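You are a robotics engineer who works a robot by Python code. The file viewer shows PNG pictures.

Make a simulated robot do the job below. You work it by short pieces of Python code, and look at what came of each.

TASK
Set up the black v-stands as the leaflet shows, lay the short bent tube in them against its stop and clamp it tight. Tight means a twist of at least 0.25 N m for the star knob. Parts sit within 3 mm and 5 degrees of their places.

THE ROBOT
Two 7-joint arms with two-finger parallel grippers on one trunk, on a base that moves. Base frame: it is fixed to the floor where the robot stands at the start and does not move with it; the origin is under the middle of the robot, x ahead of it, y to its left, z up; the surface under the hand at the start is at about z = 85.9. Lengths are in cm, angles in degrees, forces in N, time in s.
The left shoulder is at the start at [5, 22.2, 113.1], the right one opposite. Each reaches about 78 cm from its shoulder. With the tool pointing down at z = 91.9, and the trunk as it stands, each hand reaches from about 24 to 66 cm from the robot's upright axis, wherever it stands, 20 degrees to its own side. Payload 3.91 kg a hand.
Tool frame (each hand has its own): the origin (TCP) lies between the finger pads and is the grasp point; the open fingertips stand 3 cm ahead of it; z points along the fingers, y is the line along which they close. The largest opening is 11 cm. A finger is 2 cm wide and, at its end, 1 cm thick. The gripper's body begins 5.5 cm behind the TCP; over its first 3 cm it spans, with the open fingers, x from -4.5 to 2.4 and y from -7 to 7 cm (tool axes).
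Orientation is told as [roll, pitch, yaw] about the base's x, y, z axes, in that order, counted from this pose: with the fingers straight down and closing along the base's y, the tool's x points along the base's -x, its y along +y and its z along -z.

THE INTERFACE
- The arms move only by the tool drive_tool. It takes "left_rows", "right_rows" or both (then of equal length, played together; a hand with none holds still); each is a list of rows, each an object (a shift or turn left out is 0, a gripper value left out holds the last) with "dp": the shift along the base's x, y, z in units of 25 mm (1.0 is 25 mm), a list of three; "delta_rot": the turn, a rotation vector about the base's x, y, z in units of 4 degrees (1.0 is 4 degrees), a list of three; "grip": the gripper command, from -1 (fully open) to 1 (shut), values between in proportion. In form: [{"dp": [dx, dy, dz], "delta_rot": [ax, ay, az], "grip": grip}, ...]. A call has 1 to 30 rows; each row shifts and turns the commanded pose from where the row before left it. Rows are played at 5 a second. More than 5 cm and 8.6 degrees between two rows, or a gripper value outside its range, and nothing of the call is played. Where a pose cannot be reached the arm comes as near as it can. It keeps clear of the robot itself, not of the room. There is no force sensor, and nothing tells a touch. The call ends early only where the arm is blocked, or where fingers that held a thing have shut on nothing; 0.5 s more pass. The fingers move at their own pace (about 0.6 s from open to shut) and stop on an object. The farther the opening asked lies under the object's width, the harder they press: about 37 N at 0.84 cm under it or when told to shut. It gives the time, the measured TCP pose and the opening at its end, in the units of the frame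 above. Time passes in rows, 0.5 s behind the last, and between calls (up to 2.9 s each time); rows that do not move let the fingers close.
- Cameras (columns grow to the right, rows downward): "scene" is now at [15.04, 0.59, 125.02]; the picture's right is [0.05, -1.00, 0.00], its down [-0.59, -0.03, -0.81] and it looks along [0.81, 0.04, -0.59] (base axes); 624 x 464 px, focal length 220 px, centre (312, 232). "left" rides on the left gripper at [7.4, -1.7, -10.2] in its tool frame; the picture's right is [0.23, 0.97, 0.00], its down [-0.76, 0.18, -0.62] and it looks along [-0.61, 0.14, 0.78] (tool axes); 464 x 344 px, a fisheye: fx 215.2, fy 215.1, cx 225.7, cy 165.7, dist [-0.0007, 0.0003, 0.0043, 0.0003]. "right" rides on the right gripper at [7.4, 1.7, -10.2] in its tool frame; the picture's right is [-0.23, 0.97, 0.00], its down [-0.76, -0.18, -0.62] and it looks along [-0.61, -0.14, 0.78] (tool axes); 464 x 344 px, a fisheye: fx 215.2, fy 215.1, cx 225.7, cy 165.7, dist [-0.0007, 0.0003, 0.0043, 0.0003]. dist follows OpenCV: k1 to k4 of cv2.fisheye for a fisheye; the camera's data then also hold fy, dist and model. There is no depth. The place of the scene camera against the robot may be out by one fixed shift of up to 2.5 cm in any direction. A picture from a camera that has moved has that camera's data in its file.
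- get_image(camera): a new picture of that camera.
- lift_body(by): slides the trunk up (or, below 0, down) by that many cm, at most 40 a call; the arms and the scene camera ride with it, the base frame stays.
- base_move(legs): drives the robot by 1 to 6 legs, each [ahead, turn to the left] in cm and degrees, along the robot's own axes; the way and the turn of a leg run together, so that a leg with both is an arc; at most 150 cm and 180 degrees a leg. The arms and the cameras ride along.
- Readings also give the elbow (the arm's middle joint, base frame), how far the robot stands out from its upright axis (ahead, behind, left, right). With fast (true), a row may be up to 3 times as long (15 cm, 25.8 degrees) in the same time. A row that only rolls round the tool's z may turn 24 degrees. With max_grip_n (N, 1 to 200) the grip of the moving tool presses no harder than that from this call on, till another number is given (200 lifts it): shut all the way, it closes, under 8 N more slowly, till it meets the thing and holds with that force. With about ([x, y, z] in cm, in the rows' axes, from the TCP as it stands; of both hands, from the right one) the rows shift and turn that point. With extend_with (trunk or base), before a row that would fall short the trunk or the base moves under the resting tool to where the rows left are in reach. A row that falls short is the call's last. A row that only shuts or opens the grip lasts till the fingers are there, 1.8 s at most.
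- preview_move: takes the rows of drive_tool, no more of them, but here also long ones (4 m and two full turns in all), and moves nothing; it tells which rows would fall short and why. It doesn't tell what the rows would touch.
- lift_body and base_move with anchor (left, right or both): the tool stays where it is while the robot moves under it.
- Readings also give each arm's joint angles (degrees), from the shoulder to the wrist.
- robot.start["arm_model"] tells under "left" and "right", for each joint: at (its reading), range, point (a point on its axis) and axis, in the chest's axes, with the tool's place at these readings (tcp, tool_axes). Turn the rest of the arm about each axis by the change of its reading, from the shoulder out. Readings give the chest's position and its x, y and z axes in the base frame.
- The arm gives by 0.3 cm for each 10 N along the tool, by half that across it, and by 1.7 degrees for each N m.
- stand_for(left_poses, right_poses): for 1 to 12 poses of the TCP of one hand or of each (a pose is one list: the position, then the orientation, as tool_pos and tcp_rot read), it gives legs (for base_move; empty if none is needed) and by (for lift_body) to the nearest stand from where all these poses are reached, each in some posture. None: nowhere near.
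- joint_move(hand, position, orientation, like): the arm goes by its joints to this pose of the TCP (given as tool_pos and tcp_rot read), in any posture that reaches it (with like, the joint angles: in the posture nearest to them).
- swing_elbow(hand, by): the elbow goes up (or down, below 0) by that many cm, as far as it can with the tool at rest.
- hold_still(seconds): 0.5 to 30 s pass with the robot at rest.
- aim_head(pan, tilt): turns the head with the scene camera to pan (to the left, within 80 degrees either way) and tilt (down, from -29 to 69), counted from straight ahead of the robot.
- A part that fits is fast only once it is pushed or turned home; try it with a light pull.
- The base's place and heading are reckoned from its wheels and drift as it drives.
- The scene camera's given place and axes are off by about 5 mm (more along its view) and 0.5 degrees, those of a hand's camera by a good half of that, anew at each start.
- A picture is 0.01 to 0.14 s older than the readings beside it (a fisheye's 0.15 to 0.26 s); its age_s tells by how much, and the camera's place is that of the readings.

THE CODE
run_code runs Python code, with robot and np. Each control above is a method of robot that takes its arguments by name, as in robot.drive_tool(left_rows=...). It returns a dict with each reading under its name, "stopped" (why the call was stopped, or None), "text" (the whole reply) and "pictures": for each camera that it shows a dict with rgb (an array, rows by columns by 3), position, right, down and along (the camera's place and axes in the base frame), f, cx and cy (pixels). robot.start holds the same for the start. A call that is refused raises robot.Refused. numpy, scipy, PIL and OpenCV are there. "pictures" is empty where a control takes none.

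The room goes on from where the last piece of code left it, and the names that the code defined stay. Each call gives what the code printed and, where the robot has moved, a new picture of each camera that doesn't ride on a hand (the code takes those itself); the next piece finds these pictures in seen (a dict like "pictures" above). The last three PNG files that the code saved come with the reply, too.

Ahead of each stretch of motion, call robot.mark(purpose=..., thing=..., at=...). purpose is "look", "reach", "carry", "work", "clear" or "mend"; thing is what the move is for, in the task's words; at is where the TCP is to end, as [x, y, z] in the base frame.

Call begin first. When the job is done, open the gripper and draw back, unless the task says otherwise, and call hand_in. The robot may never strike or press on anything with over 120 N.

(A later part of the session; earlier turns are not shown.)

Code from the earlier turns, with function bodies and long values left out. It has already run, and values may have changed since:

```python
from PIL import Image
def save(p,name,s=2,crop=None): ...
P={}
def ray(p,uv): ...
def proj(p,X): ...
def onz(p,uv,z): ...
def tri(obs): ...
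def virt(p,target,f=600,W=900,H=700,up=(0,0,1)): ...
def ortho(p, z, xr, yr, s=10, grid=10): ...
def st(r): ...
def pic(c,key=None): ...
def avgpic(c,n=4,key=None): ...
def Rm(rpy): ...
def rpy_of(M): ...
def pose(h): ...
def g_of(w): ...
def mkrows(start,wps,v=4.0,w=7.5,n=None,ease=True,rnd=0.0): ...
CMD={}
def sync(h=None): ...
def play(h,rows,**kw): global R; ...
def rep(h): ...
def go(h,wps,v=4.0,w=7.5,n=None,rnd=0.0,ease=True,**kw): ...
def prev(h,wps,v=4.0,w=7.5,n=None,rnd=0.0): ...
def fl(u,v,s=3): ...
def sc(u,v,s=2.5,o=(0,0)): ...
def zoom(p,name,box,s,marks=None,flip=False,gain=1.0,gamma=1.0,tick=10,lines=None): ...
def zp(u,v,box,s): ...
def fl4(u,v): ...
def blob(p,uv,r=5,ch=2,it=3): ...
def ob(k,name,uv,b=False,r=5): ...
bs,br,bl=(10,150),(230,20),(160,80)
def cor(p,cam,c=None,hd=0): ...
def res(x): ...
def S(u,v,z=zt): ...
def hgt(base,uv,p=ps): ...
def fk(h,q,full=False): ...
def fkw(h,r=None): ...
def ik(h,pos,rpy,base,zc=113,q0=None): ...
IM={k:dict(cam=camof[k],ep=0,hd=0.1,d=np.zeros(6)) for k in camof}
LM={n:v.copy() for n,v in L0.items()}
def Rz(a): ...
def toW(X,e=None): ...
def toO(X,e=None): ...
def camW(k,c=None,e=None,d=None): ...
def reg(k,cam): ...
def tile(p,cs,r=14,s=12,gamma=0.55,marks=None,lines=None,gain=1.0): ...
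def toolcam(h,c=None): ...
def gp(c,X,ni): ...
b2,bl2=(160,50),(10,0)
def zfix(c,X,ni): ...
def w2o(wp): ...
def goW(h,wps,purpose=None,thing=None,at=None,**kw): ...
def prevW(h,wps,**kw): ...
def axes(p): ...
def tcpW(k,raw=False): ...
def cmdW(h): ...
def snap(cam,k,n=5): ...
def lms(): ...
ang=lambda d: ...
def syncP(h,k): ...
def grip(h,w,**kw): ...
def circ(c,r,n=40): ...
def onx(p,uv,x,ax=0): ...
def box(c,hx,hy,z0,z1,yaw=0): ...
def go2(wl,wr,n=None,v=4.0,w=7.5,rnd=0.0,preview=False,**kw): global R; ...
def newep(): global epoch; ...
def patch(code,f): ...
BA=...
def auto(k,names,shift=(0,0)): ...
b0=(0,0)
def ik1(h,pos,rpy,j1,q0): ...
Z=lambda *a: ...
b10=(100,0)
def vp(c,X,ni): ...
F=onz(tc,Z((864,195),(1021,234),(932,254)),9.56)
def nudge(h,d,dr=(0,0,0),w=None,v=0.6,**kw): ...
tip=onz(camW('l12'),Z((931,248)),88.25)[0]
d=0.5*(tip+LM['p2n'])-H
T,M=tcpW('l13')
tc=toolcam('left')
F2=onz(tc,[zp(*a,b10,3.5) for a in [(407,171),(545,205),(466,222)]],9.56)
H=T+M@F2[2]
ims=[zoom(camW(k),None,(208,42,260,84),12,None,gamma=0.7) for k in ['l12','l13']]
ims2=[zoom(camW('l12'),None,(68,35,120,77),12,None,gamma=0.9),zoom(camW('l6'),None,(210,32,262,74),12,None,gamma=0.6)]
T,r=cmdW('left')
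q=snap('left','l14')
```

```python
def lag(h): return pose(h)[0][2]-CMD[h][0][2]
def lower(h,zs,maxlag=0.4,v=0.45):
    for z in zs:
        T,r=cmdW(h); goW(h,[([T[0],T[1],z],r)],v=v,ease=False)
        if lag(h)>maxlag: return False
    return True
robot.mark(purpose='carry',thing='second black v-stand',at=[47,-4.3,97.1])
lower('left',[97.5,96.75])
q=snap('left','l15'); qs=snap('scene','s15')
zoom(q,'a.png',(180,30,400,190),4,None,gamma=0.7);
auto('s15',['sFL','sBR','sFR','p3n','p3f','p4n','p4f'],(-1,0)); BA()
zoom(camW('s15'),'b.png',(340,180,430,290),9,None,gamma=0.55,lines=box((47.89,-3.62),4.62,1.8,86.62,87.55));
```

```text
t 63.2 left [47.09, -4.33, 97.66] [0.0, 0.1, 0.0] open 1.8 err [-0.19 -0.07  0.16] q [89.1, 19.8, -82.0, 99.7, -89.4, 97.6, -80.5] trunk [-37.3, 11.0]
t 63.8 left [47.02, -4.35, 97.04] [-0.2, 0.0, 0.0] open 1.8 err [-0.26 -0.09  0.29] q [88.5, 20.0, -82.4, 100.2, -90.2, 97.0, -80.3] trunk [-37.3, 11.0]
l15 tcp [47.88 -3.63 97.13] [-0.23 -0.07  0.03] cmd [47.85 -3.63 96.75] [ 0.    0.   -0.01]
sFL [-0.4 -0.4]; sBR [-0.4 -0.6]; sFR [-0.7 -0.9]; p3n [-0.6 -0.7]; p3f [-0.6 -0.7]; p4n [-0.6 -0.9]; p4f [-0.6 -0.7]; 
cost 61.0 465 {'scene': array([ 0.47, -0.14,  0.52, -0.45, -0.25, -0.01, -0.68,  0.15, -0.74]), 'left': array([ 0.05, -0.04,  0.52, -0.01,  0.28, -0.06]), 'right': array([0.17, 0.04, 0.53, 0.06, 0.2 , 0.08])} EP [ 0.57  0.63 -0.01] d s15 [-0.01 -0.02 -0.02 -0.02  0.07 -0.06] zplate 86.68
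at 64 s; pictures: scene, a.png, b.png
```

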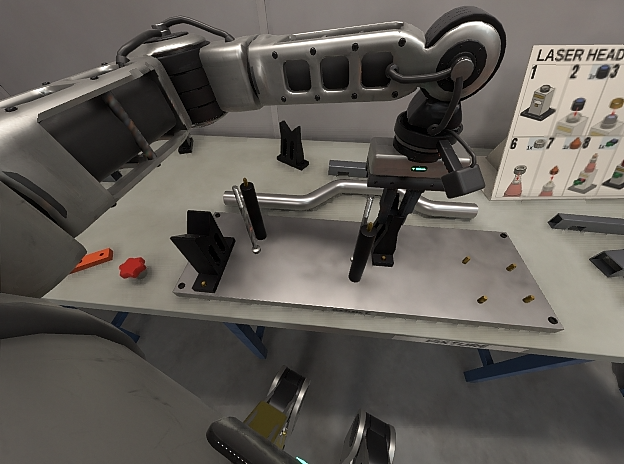

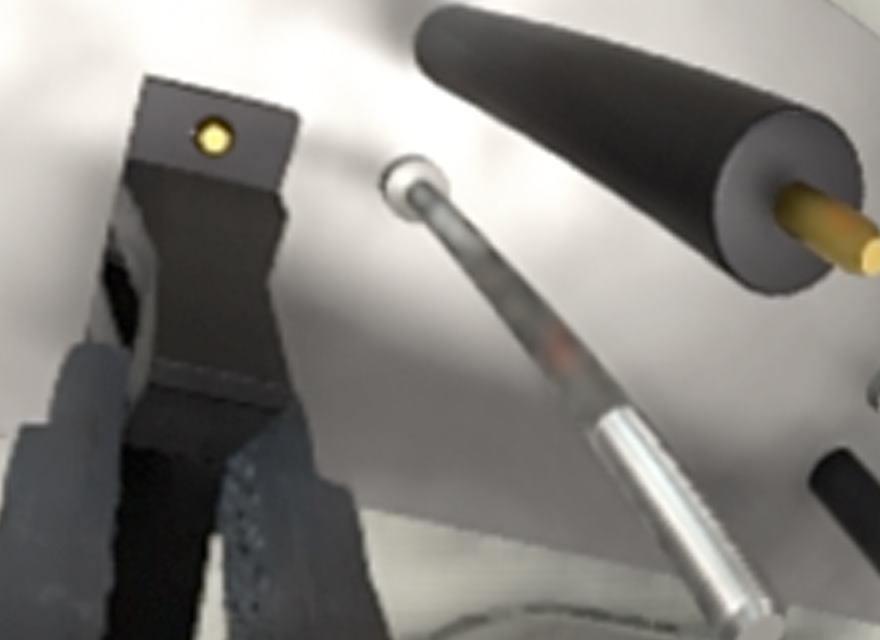

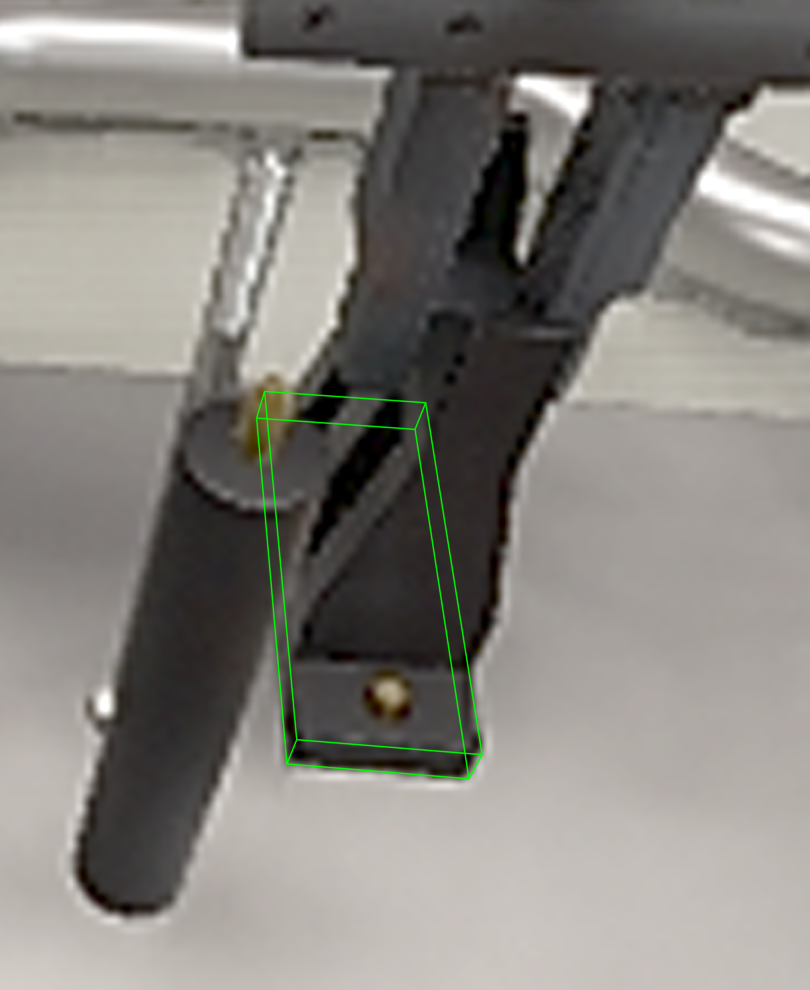

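```python
robot.mark(purpose="clear",thing="second black v-stand",at=[47.2,-4.3,102.5])
grip('left',3.6); sync('left')
T,r=cmdW('left')
goW('left',[([T[0],T[1],102.5],[0,0,0]),([52,-2,103],[0,0,5]),([68,11,103],[0,0,45],4.5)],rnd=0.5)
robot.mark(purpose="reach",thing="third black v-stand",at=[76.6,17.4,95.3])
R=robot.base_move(legs=[[3.0,-20]],anchor='left'); print(R['text']); newep(); sync()
```

```text
t 64.4 left [47.05, -4.3, 96.94] [0.3, 0.0, 0.1] open 3.61 err [-0.23 -0.04  0.19] q [88.4, 19.5, -82.7, 99.9, -90.2, 97.2, -80.2] trunk [-37.3, 11.0]
t 66.8 left [67.31, 10.61, 103.07] [-0.2, 0.1, 44.7] open 4.51 err [-0.12  0.23  0.07] q [97.6, 35.2, -84.8, 69.2, -87.6, 101.0, -81.3] trunk [-37.3, 11.0]
time: 70.4
left_tool_pos: [67.21, 10.52, 103.05]
left_tcp_rot: [-0.4, -0.1, 44.6]
left_opening: 4.51
left_joint angles: [97.9, 75.1, -82.5, 100.3, -85.4, 104.1, -70.0]
left_elbow: [53.67, 35.07, 114.58]
right_tool_pos: [10.27, -35.65, 117.92]
right_tcp_rot: [0.2, 0.3, -60.0]
right_opening: 10.99
right_joint angles: [169.8, 71.7, -125.6, 118.8, -49.3, 115.2, -110.6]
right_elbow: [-15.24, -38.28, 123.58]
trunk travel left (down, up): [-37.2, 11.0]
robot x, y, heading: [10.83, 4.92, -39.7]
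stands out: [46.3, 29.3, 56.5, 56.9]
chest position: [10.47, 5.46, 113.14]
chest axes: [[0.7711, -0.6367, -0.0001], [0.6367, 0.7711, 0.0], [0.0001, -0.0001, 1.0]]
head pan, tilt: [25.1, 50.0]
at 70 s; pictures: scene
```

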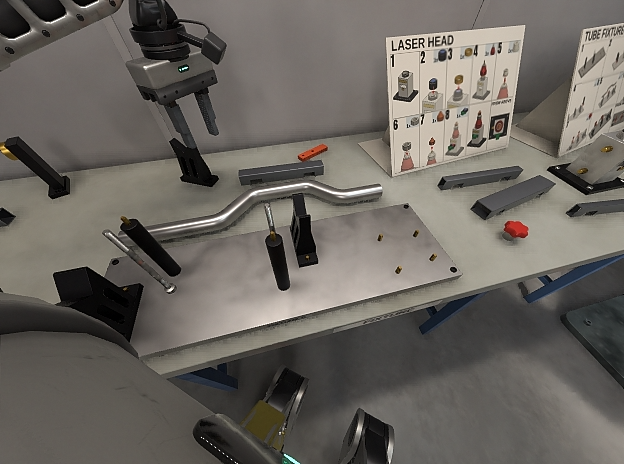

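```python
q=snap('left','l16'); qs=snap('scene','s16')
auto('s16',['sBR','sFR','p3n','p3f','p4n','p4f']); BA()
zoom(camW('l16'),'a.png',(0,0,420,230),4,lms(),gamma=0.6);
zoom(camW('s16'),'b.png',(0,120,340,310),4.5,lms(),gamma=0.6);
```

```text
l16 tcp [ 67.83  11.12 103.02] [-0.43 -0.12 44.6 ] cmd [ 67.78  11.14 103.05] [-0.4  -0.1  44.59]
sBR [-1.1 -0.2]; sFR [-1.7 -0.2]; p3n [-1.8 -0.3]; p3f [-1.5 -0.5]; p4n [-1.7 -0.3]; p4f [-1.5 -0.3]; 
cost 61.2 477 {'scene': array([ 0.47, -0.14,  0.52, -0.46, -0.25, -0.01, -0.68,  0.15, -0.74]), 'left': array([ 0.05, -0.04,  0.52, -0.01,  0.28, -0.06]), 'right': array([0.17, 0.04, 0.53, 0.06, 0.2 , 0.08])} EP [0.35 0.36 0.22] d s16 [ 0.    0.   -0.01  0.02  0.01  0.  ] zplate 86.68
at 70 s; pictures: a.png, b.png
```

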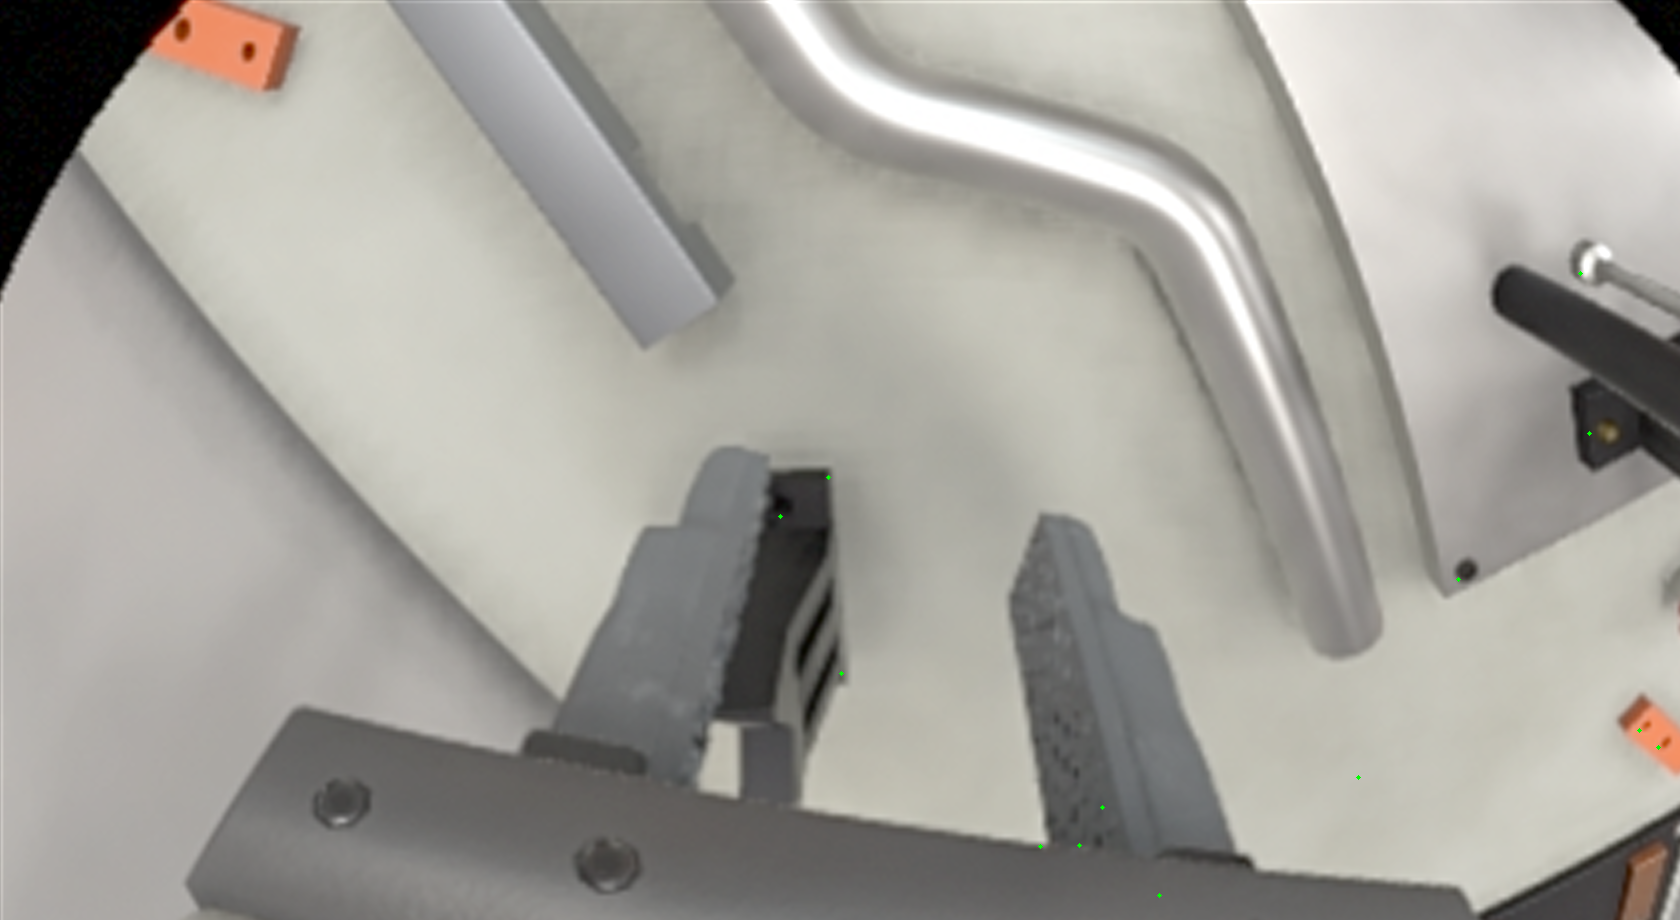

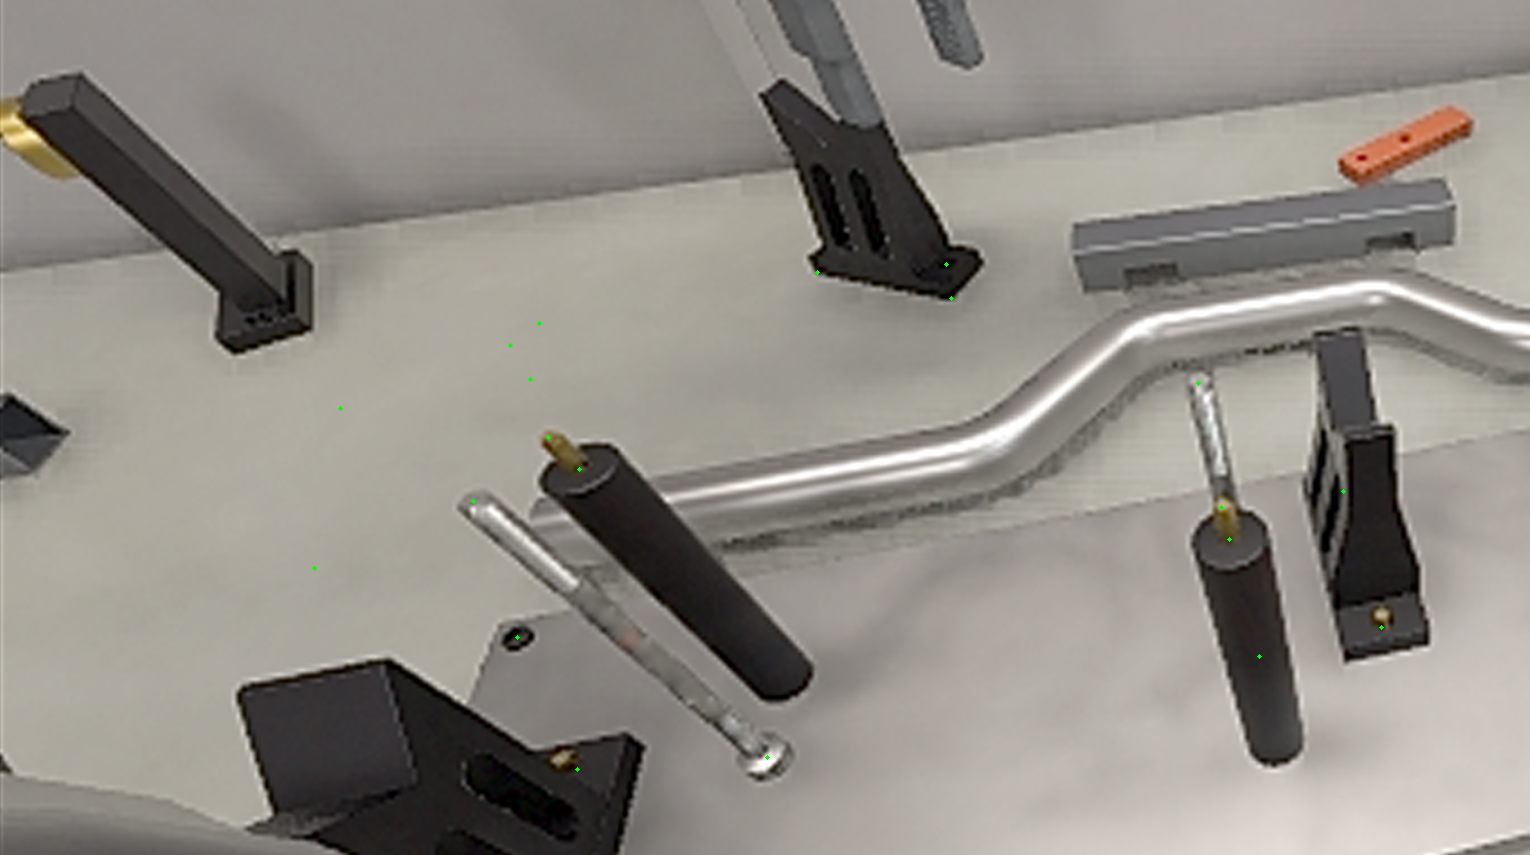

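```python
ob('l16','sBL',zp(1466,570,b0,4),True,4)
for n,uv in dict(stud1b=(1591,262),st1e=(1645,725),st1h=(1665,742),Cf2=(829,468),Ch1=(781,507),st2e=(248,51),st2h=(181,29)).items(): ob('l16',n,zp(*uv,b0,4))
b16=(0,120); ob('s16','sBL',zp(517,637,b16,4.5),True,5)
for n,uv in dict(stud1b=(766,757),stud1t=(471,504),heel1t=(548,437),post1t=(578,469),stud2t=(1200,381),post2t=(1230,541),st2e=(1362,158),st2h=(1404,140),Cf1=(815,275),Cf2=(951,300)).items(): ob('s16',n,zp(*uv,b16,4.5))
BA()
for k in IM: IM[k]['hd0']=IM[k]['hd']; IM[k]['hd']=0
BA(); print(IM['l16']['d'])
for n in ['Cf1','Cf2','Ch1','st2e','st2h']: print(n,LM[n])
print(onz(camW('l7'),Z((252,8),(256,182)),85.75),onz(camW('l16'),Z((781,507)),85.75))
print('stop',onz(camW('s16'),[zp(*a,b16,4.5) for a in [(236,355),(314,329)]],84.85),onz(camW('s16'),[zp(*a,b16,4.5) for a in [(217,336),(298,250)]],85.75))
print(onz(camW('l10'),[zp(*a,b10,4) for a in [(43,657),(247,628)]],84.85),onz(camW('l10'),[zp(*a,b10,4) for a in [(32,677),(273,737),(228,697)]],85.75))
print(tri([(camW('s16'),zp(51,94,b16,4.5)),(camW('s2'),zp(288,119,b2,8)),(camW('scene'),zp(784,100,bs,5)),(camW('r2'),sc(1029,503))]))
```

```text
cost 66.8 509 {'scene': array([ 0.46, -0.09,  0.46, -0.44, -0.27, -0.02, -0.6 ,  0.12, -0.76]), 'left': array([ 0.05, -0.04,  0.53, -0.03,  0.29, -0.07]), 'right': array([0.16, 0.04, 0.54, 0.04, 0.21, 0.08])} EP [0.5  0.55 0.22] d s16 [-0.08 -0.08 -0.01 -0.04  0.05 -0.06] zplate 86.69
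cost 61.2 509 {'scene': array([ 0.57, -0.28,  0.61, -0.43, -0.25, -0.  , -0.86,  0.31, -0.76]), 'left': array([ 0.05, -0.04,  0.49, -0.02,  0.3 , -0.07]), 'right': array([0.17, 0.04, 0.5 , 0.05, 0.19, 0.09])} EP [0.62 0.76 0.12] d s16 [-0.01  0.   -0.01 -0.01  0.01  0.03] zplate 86.7
[ 0.01 -0.   -0.08 -0.02 -0.05 -0.02]
Cf1 [77.92 22.91 84.77]
Cf2 [73.27 15.02 84.87]
Ch1 [75.23 15.   85.88]
st2e [ 80.18 -10.85  85.86]
st2h [ 81.9  -14.16  85.73]
[[75.28 14.95 85.75]
 [79.02 21.26 85.75]] [[75.31 15.06 85.75]]
stop [[78.06 52.89 84.85]
 [79.46 49.67 84.85]] [[78.72 53.36 85.75]
 [86.43 52.5  85.75]]
[[86.22 52.61 84.85]
 [79.18 49.92 84.85]] [[86.26 52.74 85.75]
 [78.01 53.36 85.75]
 [79.5  51.99 85.75]]
(array([82.67, 52.6 , 97.45]), [array([-0.3, -0.2]), array([-0.6, -0.2]), array([-1.3, -0.6]), array([-1.7, -0.1])])
at 70 s; pictures: none, as the robot has not moved
```

```python
for n in ['Ahole','Bh1','Bf1','Bf2','Bf3']: HIDE=globals().get('HIDE',set()); HIDE.add(n)
def lms(): return [v for n,v in LM.items() if n[0]!='g' and n not in HIDE]
syncP('left','l16')
W=[([77.17,18.15,101],[0,0,59.4]),([77.17,18.15,95.25],[0,0,59.4],4.0)]
if prevW('left',W,v=3,rnd=0.5).startswith('every'): goW('left',W,v=3,rnd=0.5)
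q=snap('left','l17')
zoom(q,'a.png',(100,0,400,230),4,lms(),gamma=0.6);
```

```text
7 rows: every row is in reach
t 72.2 left [76.6, 17.27, 95.3] [0.2, -0.2, 59.1] open 3.99 err [ 0.02 -0.05  0.05] q [87.7, 75.1, -84.8, 77.5, -91.3, 93.0, -78.9] trunk [-37.2, 11.0]
l17 tcp [77.16 18.11 95.17] [ 0.18 -0.09 59.36] cmd [77.17 18.15 95.25] [ 0.   0.  59.4]
at 72 s; pictures: scene, a.png
```

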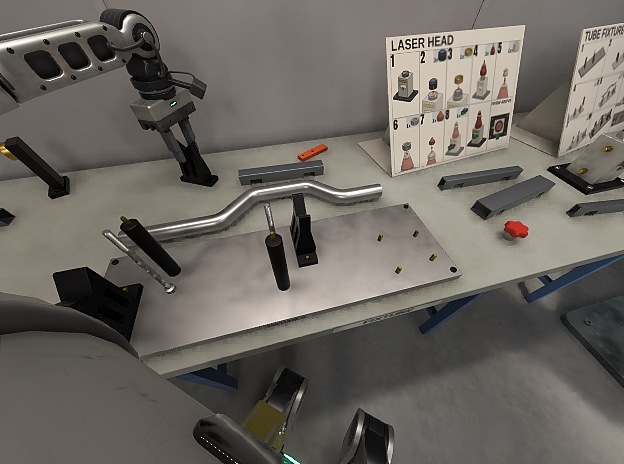

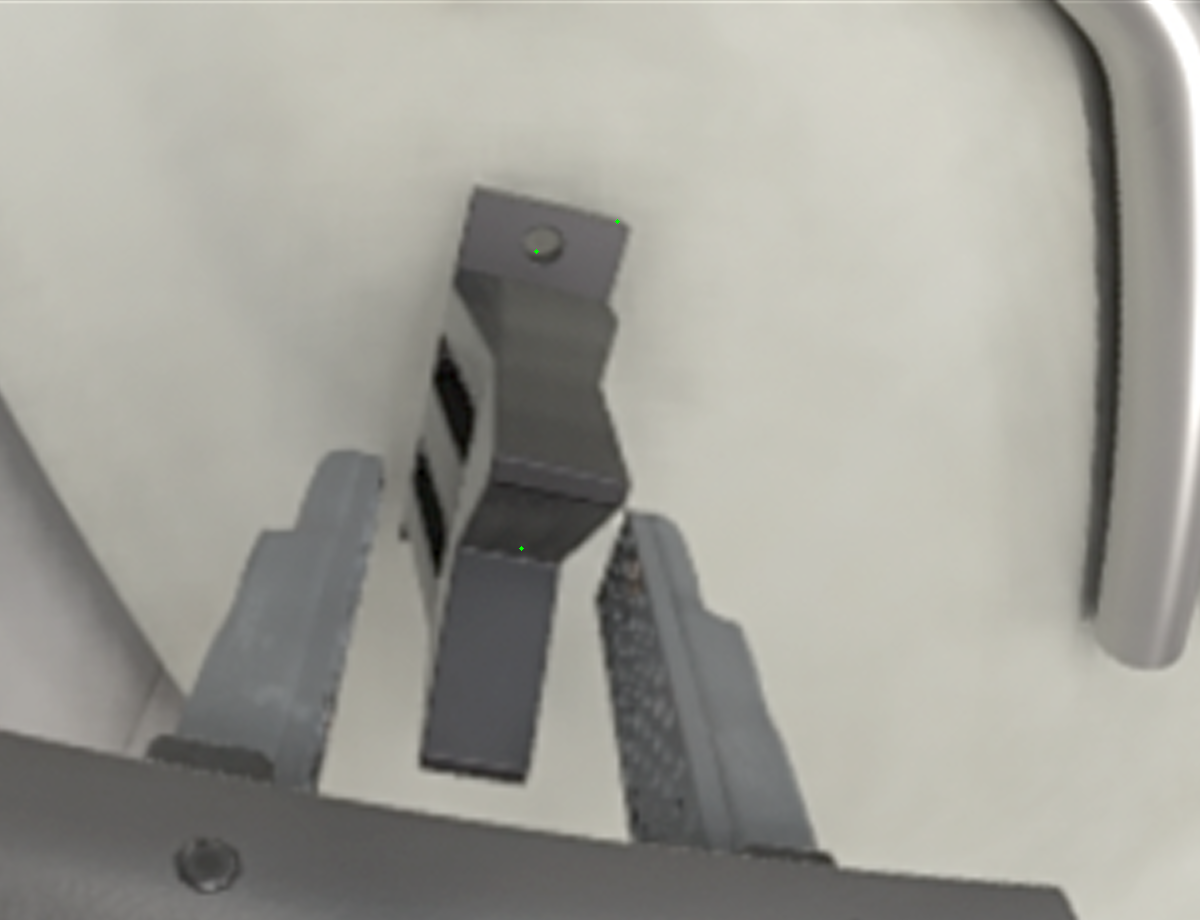

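```python
tc=toolcam('left'); Z1=lambda *a: [zp(u,v,b10,4) for u,v in a]
F=onz(tc,Z1((475,185),(631,225),(543,245)),9.5); C4=onz(tc,Z1((631,484),(492,458),(526,785),(419,770)),-0.4); print(F,C4)
dy=0.5*(F[2,1]+C4[:,1].mean()); d=Rm(CMD['left'][1])@[0,dy,0]
play('left',[dict(dp=(d/2.5).tolist(),grip=1),dict(grip=1)]); CMD['left']=(CMD['left'][0]+d,CMD['left'][1]); rep('left')
zpick=pose('left')[0][2]
W=[([76.8,17.6,101.8],[0,0,58]),([50,-17,102],[0,0,3]),([41.85,-18.69,101.3],[0,0,0]),([41.85,-18.69,99.4],[0,0,0])]
if 1.6<R['left_opening']<2.0 and prevW('left',W,v=3.6,rnd=0.7).startswith('every'): goW('left',W,'carry','third black v-stand',at=[41.85,-18.69,97.1],v=3.6,rnd=0.7)
print(R['left_elbow'])
```

```text
[[ 4.79 -1.59  9.5 ]
 [ 4.75  1.91  9.5 ]
 [ 3.8   0.16  9.5 ]] [[ 2.93  1.03 -0.4 ]
 [ 2.86 -0.69 -0.4 ]
 [-2.46  1.08 -0.4 ]
 [-2.52 -0.62 -0.4 ]]
t 72.7 left [76.3, 17.38, 95.22] [0.0, -0.1, 59.2] open 1.82 err [-0.13 -0.04 -0.03] q [87.7, 75.4, -84.7, 78.1, -91.3, 92.9, -78.6] trunk [-37.2, 11.0]
18 rows: every row is in reach
t 76.9 left [41.0, -19.32, 99.42] [0.3, 0.0, -0.2] open 1.83 err [-0.18  0.12  0.02] q [94.5, 15.9, -84.8, 98.9, -84.6, 95.9, -57.2] trunk [-37.2, 11.0]
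[55.14, 5.86, 115.35]
at 77 s; pictures: scene
```

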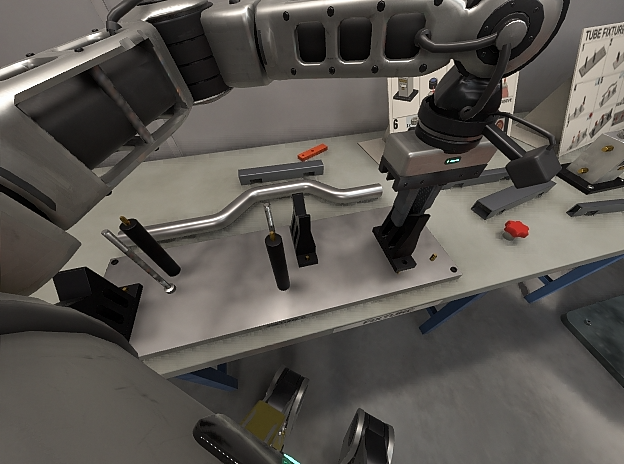

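```python
q=snap('left','l18'); qs=snap('scene','s18')
zoom(q,'a.png',(0,0,420,230),4,lms(),gamma=0.7);
```

```text
l18 tcp [ 41.79 -18.71  99.52] [ 0.33 -0.18 -0.05] cmd [ 41.85 -18.69  99.4 ] [0. 0. 0.]
at 77 s; pictures: a.png
```

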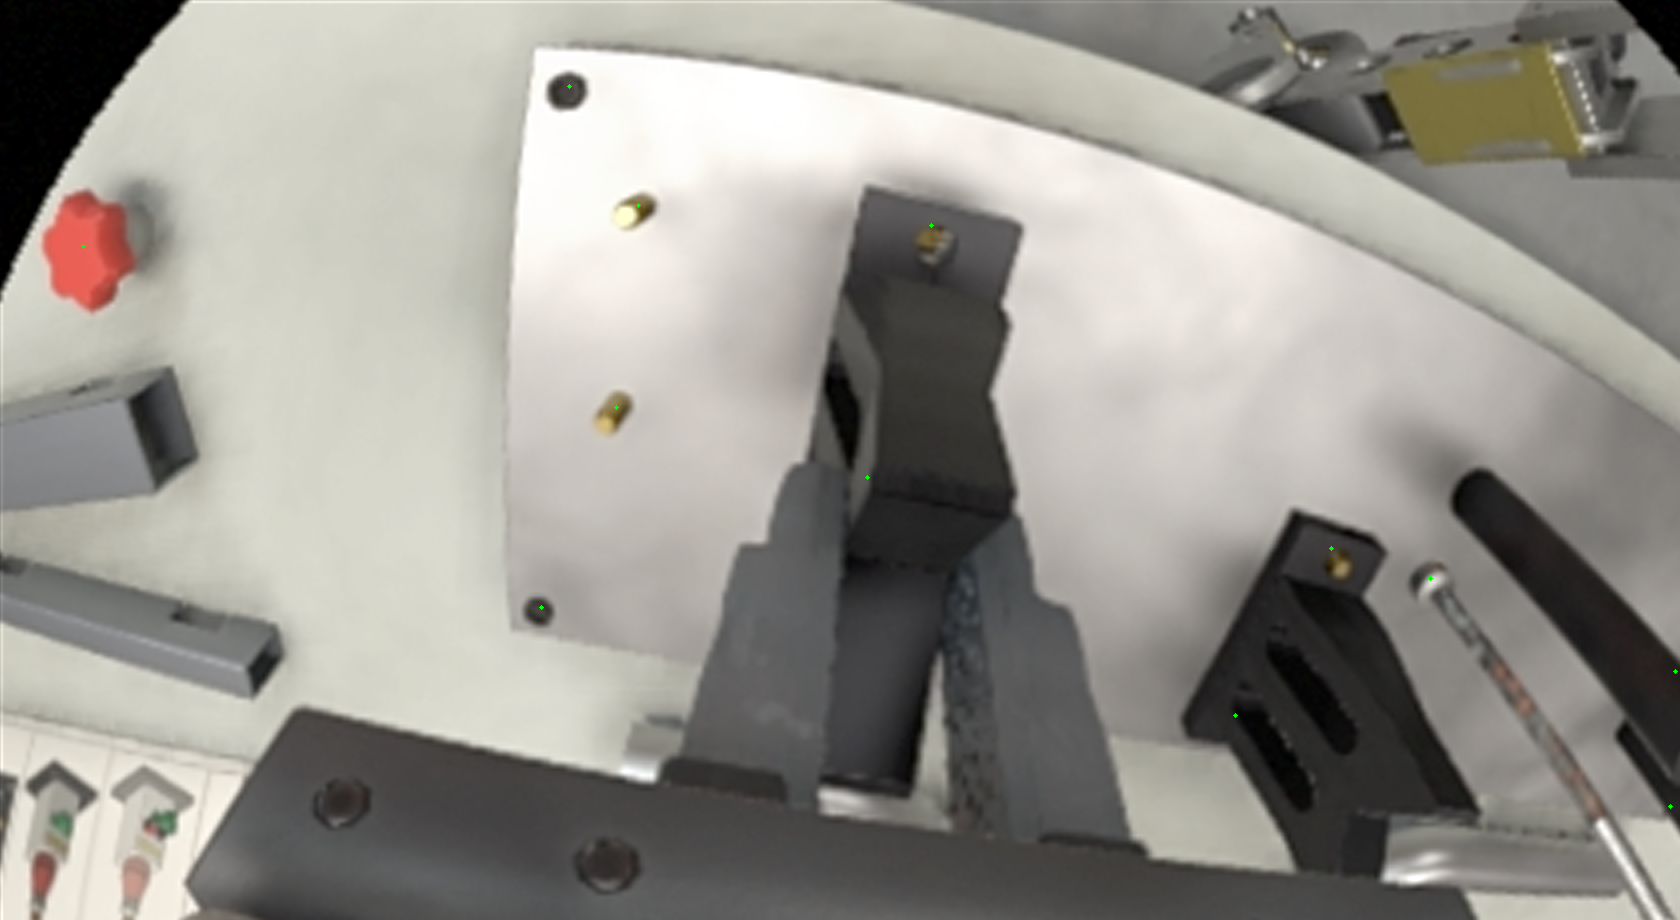

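```python
HIDE|={'Cf1','Cf2','Ch1'}
auto('l18',['sFR','sBR'])
for n,uv in dict(tp4n=(626,217),tp4f=(606,424),stud2b=(1430,582),k2=(85,252),tp2n=(1342,569)).items(): ob('l18',n,zp(*uv,b0,4))
ob('l15','tp2n',zp(214,137,(180,30),4)); ob('l14','tp2n',zp(209,129,(180,30),4))
auto('l14',['sBR','p3f','p4f']); auto('l15',['sBR','p3f','p4f'])
for n,uv in dict(stud2t=(700,548),heel2t=(795,206),post2t=(722,166),stud2b=(398,175)).items(): ob('l14',n,zp(*uv,(180,30),4))
for n,uv in dict(post2t=(788,202),stud2b=(414,187)).items(): ob('l15',n,zp(*uv,(180,30),4))
BA(); T,M=tcpW('l18'); tc=toolcam('left'); print(IM['l18']['d'])
F=onz(tc,Z((866,185),(1024,222),(935,244)),9.5); print(F)
H=T+M@F[2]; print(T,rpy_of(M),'hole',H,'pin',LM['p3n'],LM['p3f'])
for n in ['tp4n','tp4f','tp2n','k2']: print(n,LM[n])
zoom(camW('l18'),'a.png',(205,35,265,85),14,None,gamma=0.6,lines=[circ(H,0.47),circ([*LM['p3n'][:2],88.2],0.27)]);
```

```text
sFR [-0.8  1.1]; sBR [-0.7  1. ]; 
sBR [ 0.1 -0.7]; p3f [ 0.4 -0.7]; p4f [ 0.3 -0.7]; 
sBR [0.2 1.7]; p3f [0.1 2.2]; p4f [0. 2.]; 
cost 65.6 549 {'scene': array([ 0.54, -0.32,  0.59, -0.44, -0.26, -0.02, -0.86,  0.27, -0.8 ]), 'left': array([ 0.05, -0.03,  0.49,  0.01,  0.3 , -0.08]), 'right': array([0.17, 0.05, 0.5 , 0.06, 0.19, 0.08])} EP [0.59 0.8  0.1 ] d l18 [-0.02  0.02 -0.04 -0.04  0.12  0.01] zplate 86.69
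[-0.02  0.02 -0.04 -0.04  0.12  0.01]
[[ 4.75 -1.78  9.5 ]
 [ 4.78  1.74  9.5 ]
 [ 3.78 -0.02  9.5 ]]
[ 41.71 -18.65  99.46] [ 0.29 -0.06 -0.06] hole [ 37.94 -18.62  89.96] pin [ 38.11 -18.63  87.18] [ 45.53 -18.64  87.18]
Traceback (most recent call last):
  File "code60", line 12, in <module>
    for n in ['tp4n','tp4f','tp2n','k2']: print(n,LM[n])
                                                  ~~^^^
KeyError: 'tp4n'
at 77 s; pictures: none, as the robot has not moved
```

```python
tp=onz(camW('l18'),Z((626,217),(606,424)),88.2); bias=(tp-[LM['p4n'],LM['p4f']]).mean(0); print(tp,bias,LM['tp2n'],LM['p2n'])
zoom(camW('l18'),'a.png',(205,35,265,85),14,None,gamma=0.6,lines=[circ(H,0.47),circ([*LM['p3n'][:2],88.2],0.27)]);
d=LM['p3n']+0.5*bias-H; d[2]=0; print(d)
Tc,rc=cmdW('left')
goW('left',[(Tc+d+[0,0,-0.4],rc),(Tc+d+[0,0,-1.2],rc)],v=0.45)
q=snap('left','l19')
zoom(q,'b.png',(205,35,265,85),14,None,gamma=0.6);
```

```text
[[ 38.94 -25.99  88.2 ]
 [ 44.66 -25.97  88.2 ]] [-0.03  0.05  1.02] [44.11 -3.61 88.17] [44.11 -3.61 87.18]
[0.15 0.01 0.  ]
t 78.2 left [41.21, -19.39, 98.39] [0.2, 0.1, -0.3] open 1.83 err [-0.12  0.04  0.19] q [93.3, 16.5, -85.6, 99.4, -85.9, 94.8, -57.6] trunk [-37.2, 11.0]
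l19 tcp [ 41.98 -18.54  98.3 ] [ 0.14 -0.   -0.19] cmd [ 41.96 -18.64  98.2 ] [ 0.    0.   -0.03]
at 78 s; pictures: scene, a.png, b.png
```

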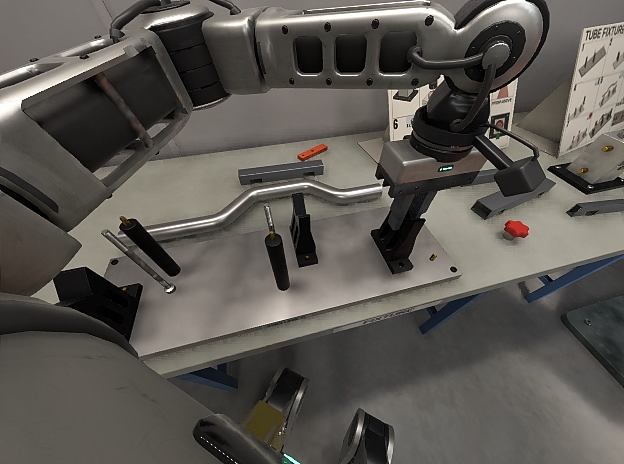

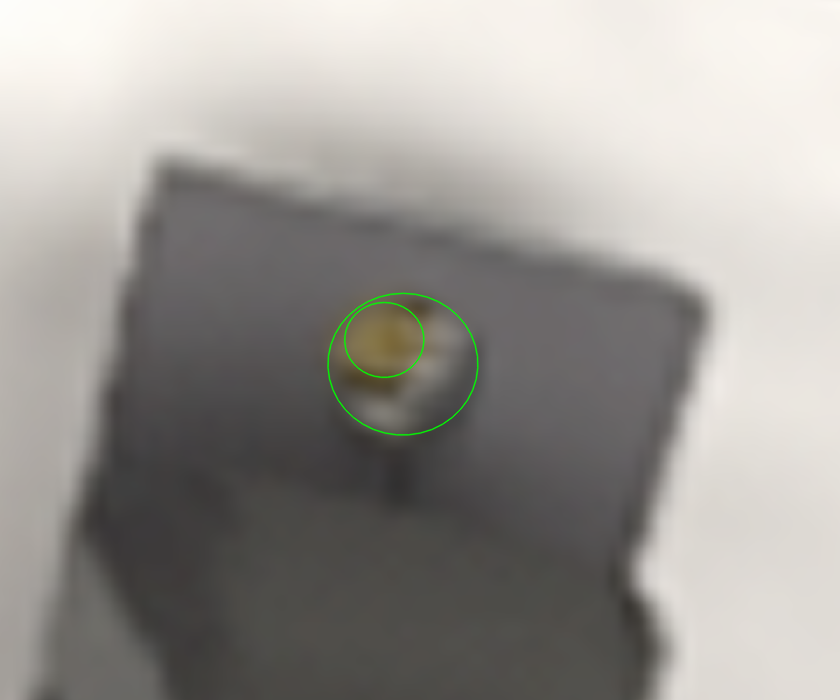

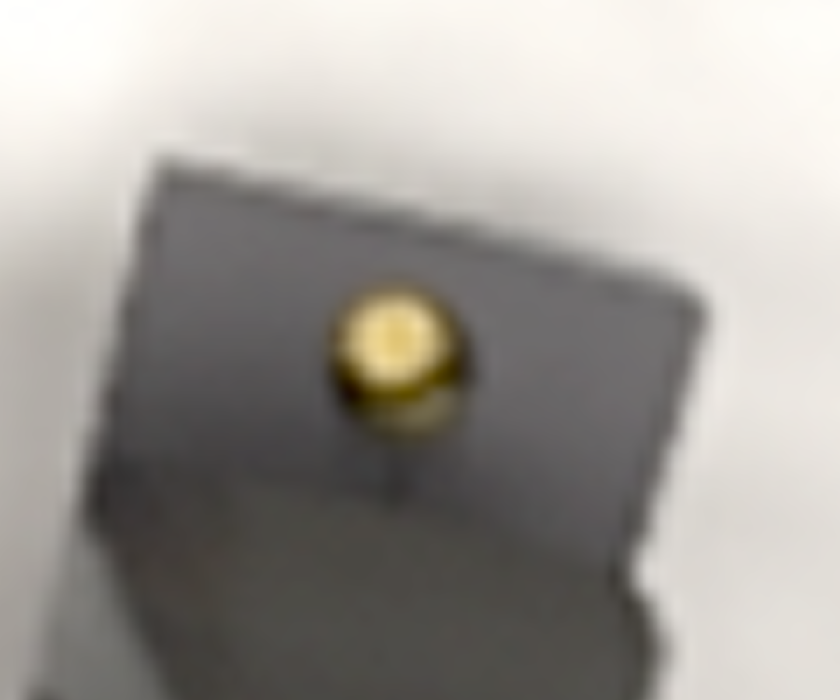

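```python
lower('left',[97.5,96.6])
q=snap('left','l20'); qs=snap('scene','s20')
auto('s20',['sFR','p4n','sBL']); auto('l20',['sFR','sBR']); BA()
zoom(camW('l20'),'a.png',(100,0,400,190),4,lms(),gamma=0.7);
zoom(camW('s20'),'b.png',(355,200,465,290),9,None,gamma=0.55,lines=box((LM['p3n']+LM['p3f'])/2,4.62,1.8,86.62,87.55));
```

```text
t 79.0 left [41.25, -19.42, 97.7] [0.1, 0.2, -0.3] open 1.83 err [-0.08  0.01  0.2 ] q [92.7, 16.7, -86.1, 99.6, -86.6, 94.1, -57.7] trunk [-37.2, 11.0]
t 79.8 left [41.26, -19.33, 97.18] [0.1, 0.0, -0.3] open 1.82 err [-0.07  0.1   0.58] q [92.1, 16.7, -86.6, 99.8, -87.4, 93.6, -57.5] trunk [-37.2, 11.0]
l20 tcp [ 41.83 -18.39  97.04] [-0.03 -0.01 -0.12] cmd [ 41.96 -18.64  96.6 ] [ 0.    0.   -0.03]
sFR [-3.8 -1.2]; p4n [-3.8 -1. ]; sBL [-2.7 -1.4]; 
sFR [ 2.3 -1. ]; sBR [ 1.3 -0.5]; 
cost 70.4 559 {'scene': array([ 0.48, -0.2 ,  0.49, -0.45, -0.25, -0.01, -0.7 ,  0.2 , -0.79]), 'left': array([ 0.05, -0.03,  0.51,  0.01,  0.3 , -0.08]), 'right': array([0.17, 0.05, 0.52, 0.06, 0.2 , 0.08])} EP [0.58 0.73 0.15] d s20 [-0.13 -0.06  0.05 -0.22  0.21 -0.16] zplate 86.7
at 80 s; pictures: scene, a.png, b.png
```

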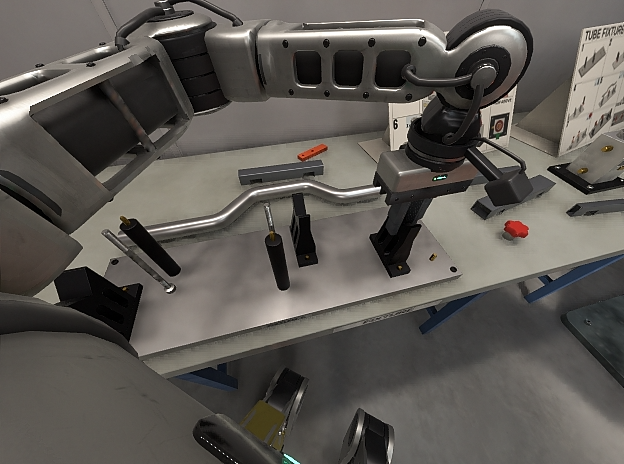

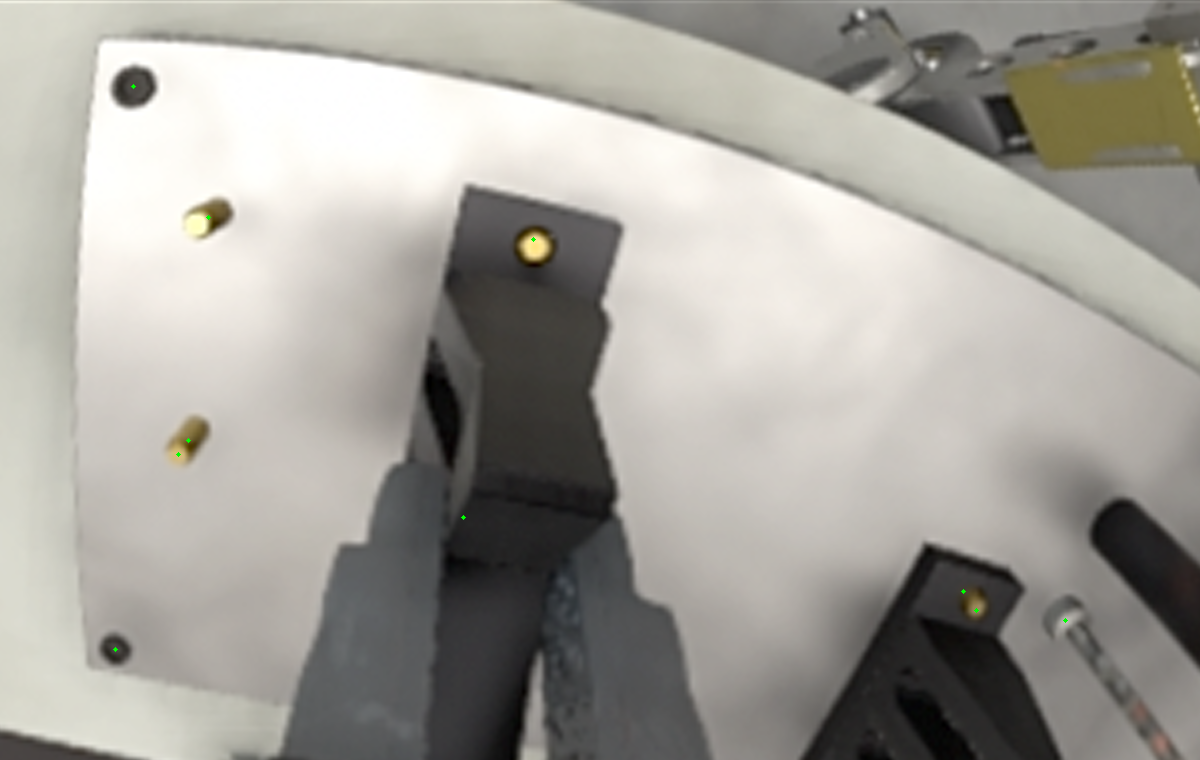

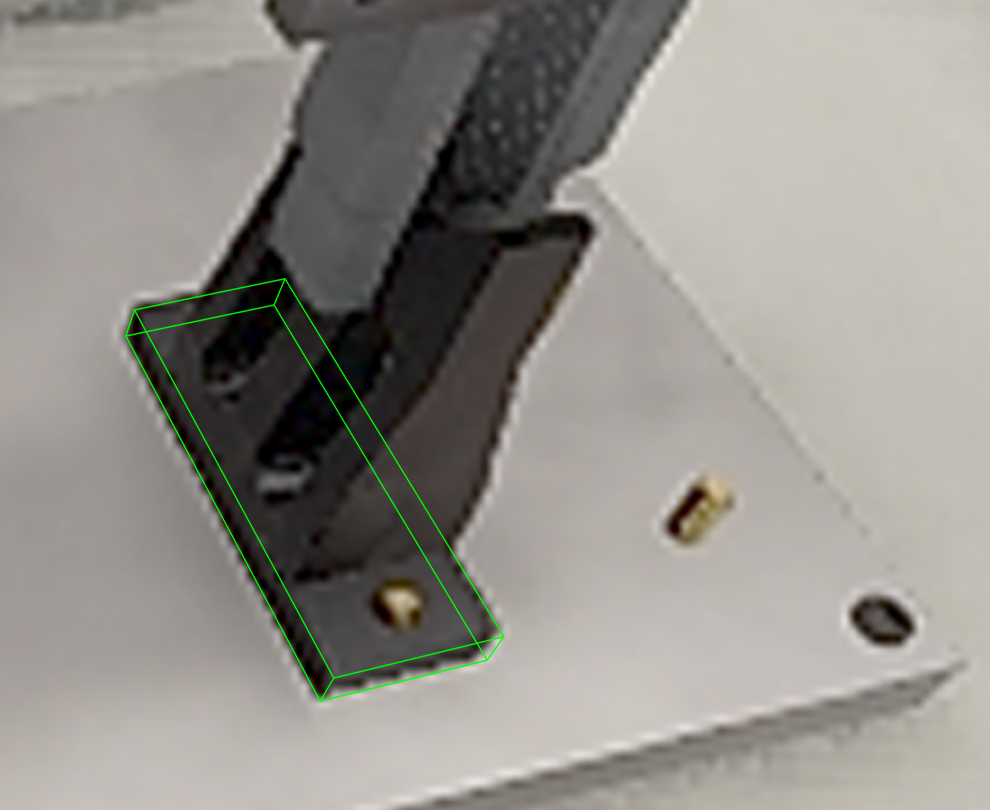

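```python
robot.mark(purpose="clear",thing="third black v-stand",at=[41.3,-19.4,103])
grip('left',3.6); sync('left'); T,r=cmdW('left')
u21=np.array([np.cos(np.radians(21)),np.sin(np.radians(21)),0])
Sg=np.array([82.1,52.93,96.7])-0.3*u21
W=[([T[0],T[1],102.3],[0,0,0]),([48,-17,103],[0,0,0]),([60,0,103],[0,-4,12],6.0),(Sg-3*u21+[0,0,5.3],[0,-18,21],6.0)]
t=prevW('left',W+[(Sg,[0,-18,21])],rnd=0.7)
if t.startswith('every'):
    goW('left',W,'reach','stop',at=Sg,rnd=0.7); print(R['left_elbow'])
```

```text
t 81.1 left [41.31, -19.37, 96.7] [0.1, -0.1, -0.2] open 3.6 err [-0.02  0.06  0.1 ] q [91.8, 16.8, -86.9, 99.9, -87.8, 93.3, -57.5] trunk [-37.2, 11.0]
25 rows: every row is in reach
t 86.2 left [78.31, 50.93, 101.9] [-0.2, -17.5, 21.0] open 6.03 err [-0.27  0.   -0.1 ] q [95.1, 98.9, -76.7, 54.6, -105.7, 87.4, -165.8] trunk [-37.2, 11.0]
[45.17, 44.2, 113.4]
at 86 s; pictures: scene
```

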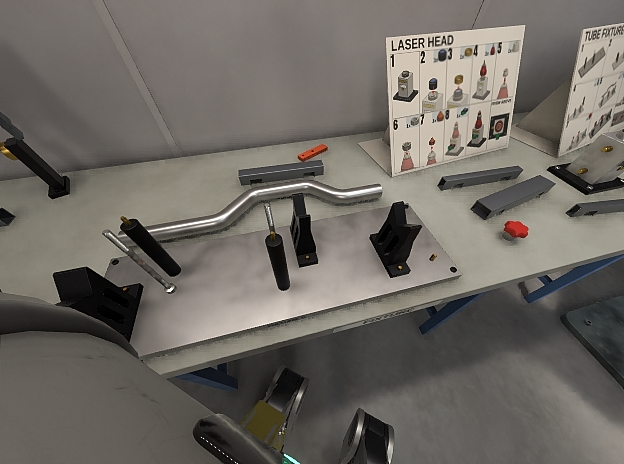

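```python
q=snap('left','l21'); qs=snap('scene','s21')
zoom(q,'a.png',(60,0,420,230),4,None,gamma=0.6);
```

```text
l21 tcp [ 78.76  51.79 101.88] [ -0.07 -17.55  21.11] cmd [ 79.02  51.75 102.  ] [  0. -18.  21.]
at 86 s; pictures: a.png
```

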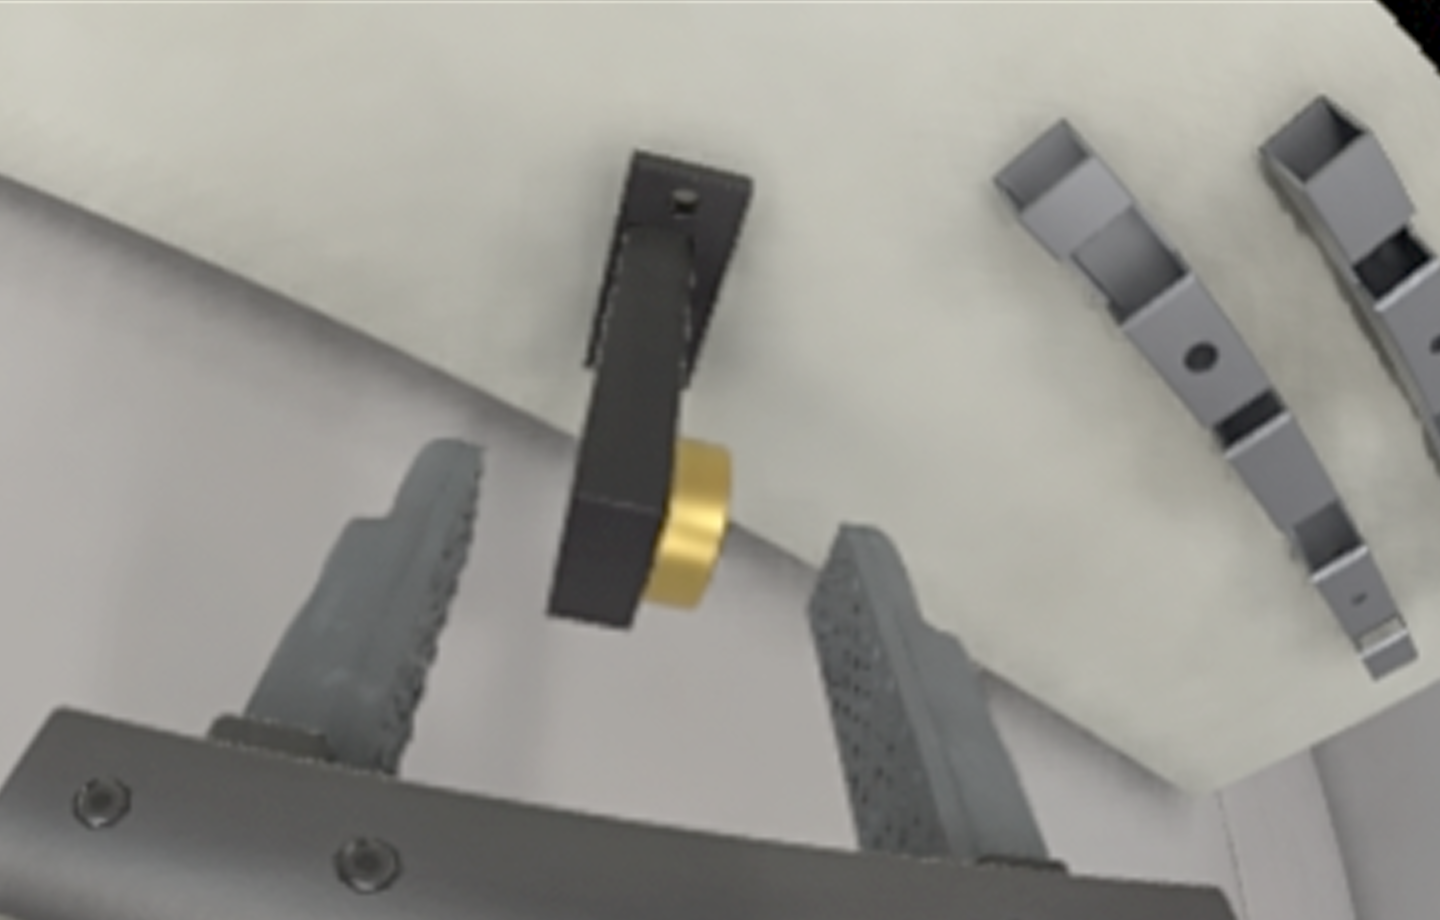

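```python
b21=(60,0); Z2=lambda *a: [zp(u,v,b21,4) for u,v in a]
q=camW('l21')
Fb=onz(q,Z2((635,150),(752,178)),84.85); Ft=onz(q,Z2((584,366),(688,387),(684,203)),85.75); print(Fb,Ft,np.linalg.norm(Fb[0]-Fb[1]))
c=(Fb.sum(0)+Ft[:2].sum(0))/4; a=ang(Ft[:2].sum(0)-Fb.sum(0)); print(c,a,ang(Fb[1]-Fb[0])-90)
loc=lambda X: (X-[c[0],c[1],0])@Rz(a)
print(loc(Fb),loc(Ft))
for z in (97.4,97.7,98): 
    C4=onz(q,Z2((576,497),(665,508),(548,615),(631,630)),z); print(z,loc(C4)[:,:2].ravel(),ang(C4[2]+C4[3]-C4[0]-C4[1]))
print(loc(onz(q,Z2((730,447)),95.0)),loc(onz(q,Z2((696,609)),96.8)))
```

```text
[[79.55 50.11 84.85]
 [78.31 53.35 84.85]] [[86.68 52.78 85.75]
 [85.36 56.07 85.75]
 [79.82 52.06 85.75]] 3.47184280555433
[82.47 53.08 85.3 ] 20.80797127549882 20.970606138338837
[[-3.79 -1.74 84.85]
 [-3.8   1.74 84.85]] [[ 3.83 -1.77 85.75]
 [ 3.76  1.77 85.75]
 [-2.84 -0.01 85.75]]
97.4 [-1.79 -1.29 -1.98  0.42  2.12 -1.35  2.09  0.58] 21.501404596064454
97.7 [-2.09 -1.29 -2.28  0.37  1.72 -1.35  1.69  0.52] 21.501404596064532
98 [-2.4  -1.3  -2.58  0.32  1.31 -1.36  1.28  0.47] 21.5014045960645
[[-1.82  1.73 95.  ]] [[ 1.63  1.96 96.8 ]]
at 86 s; pictures: none, as the robot has not moved
```

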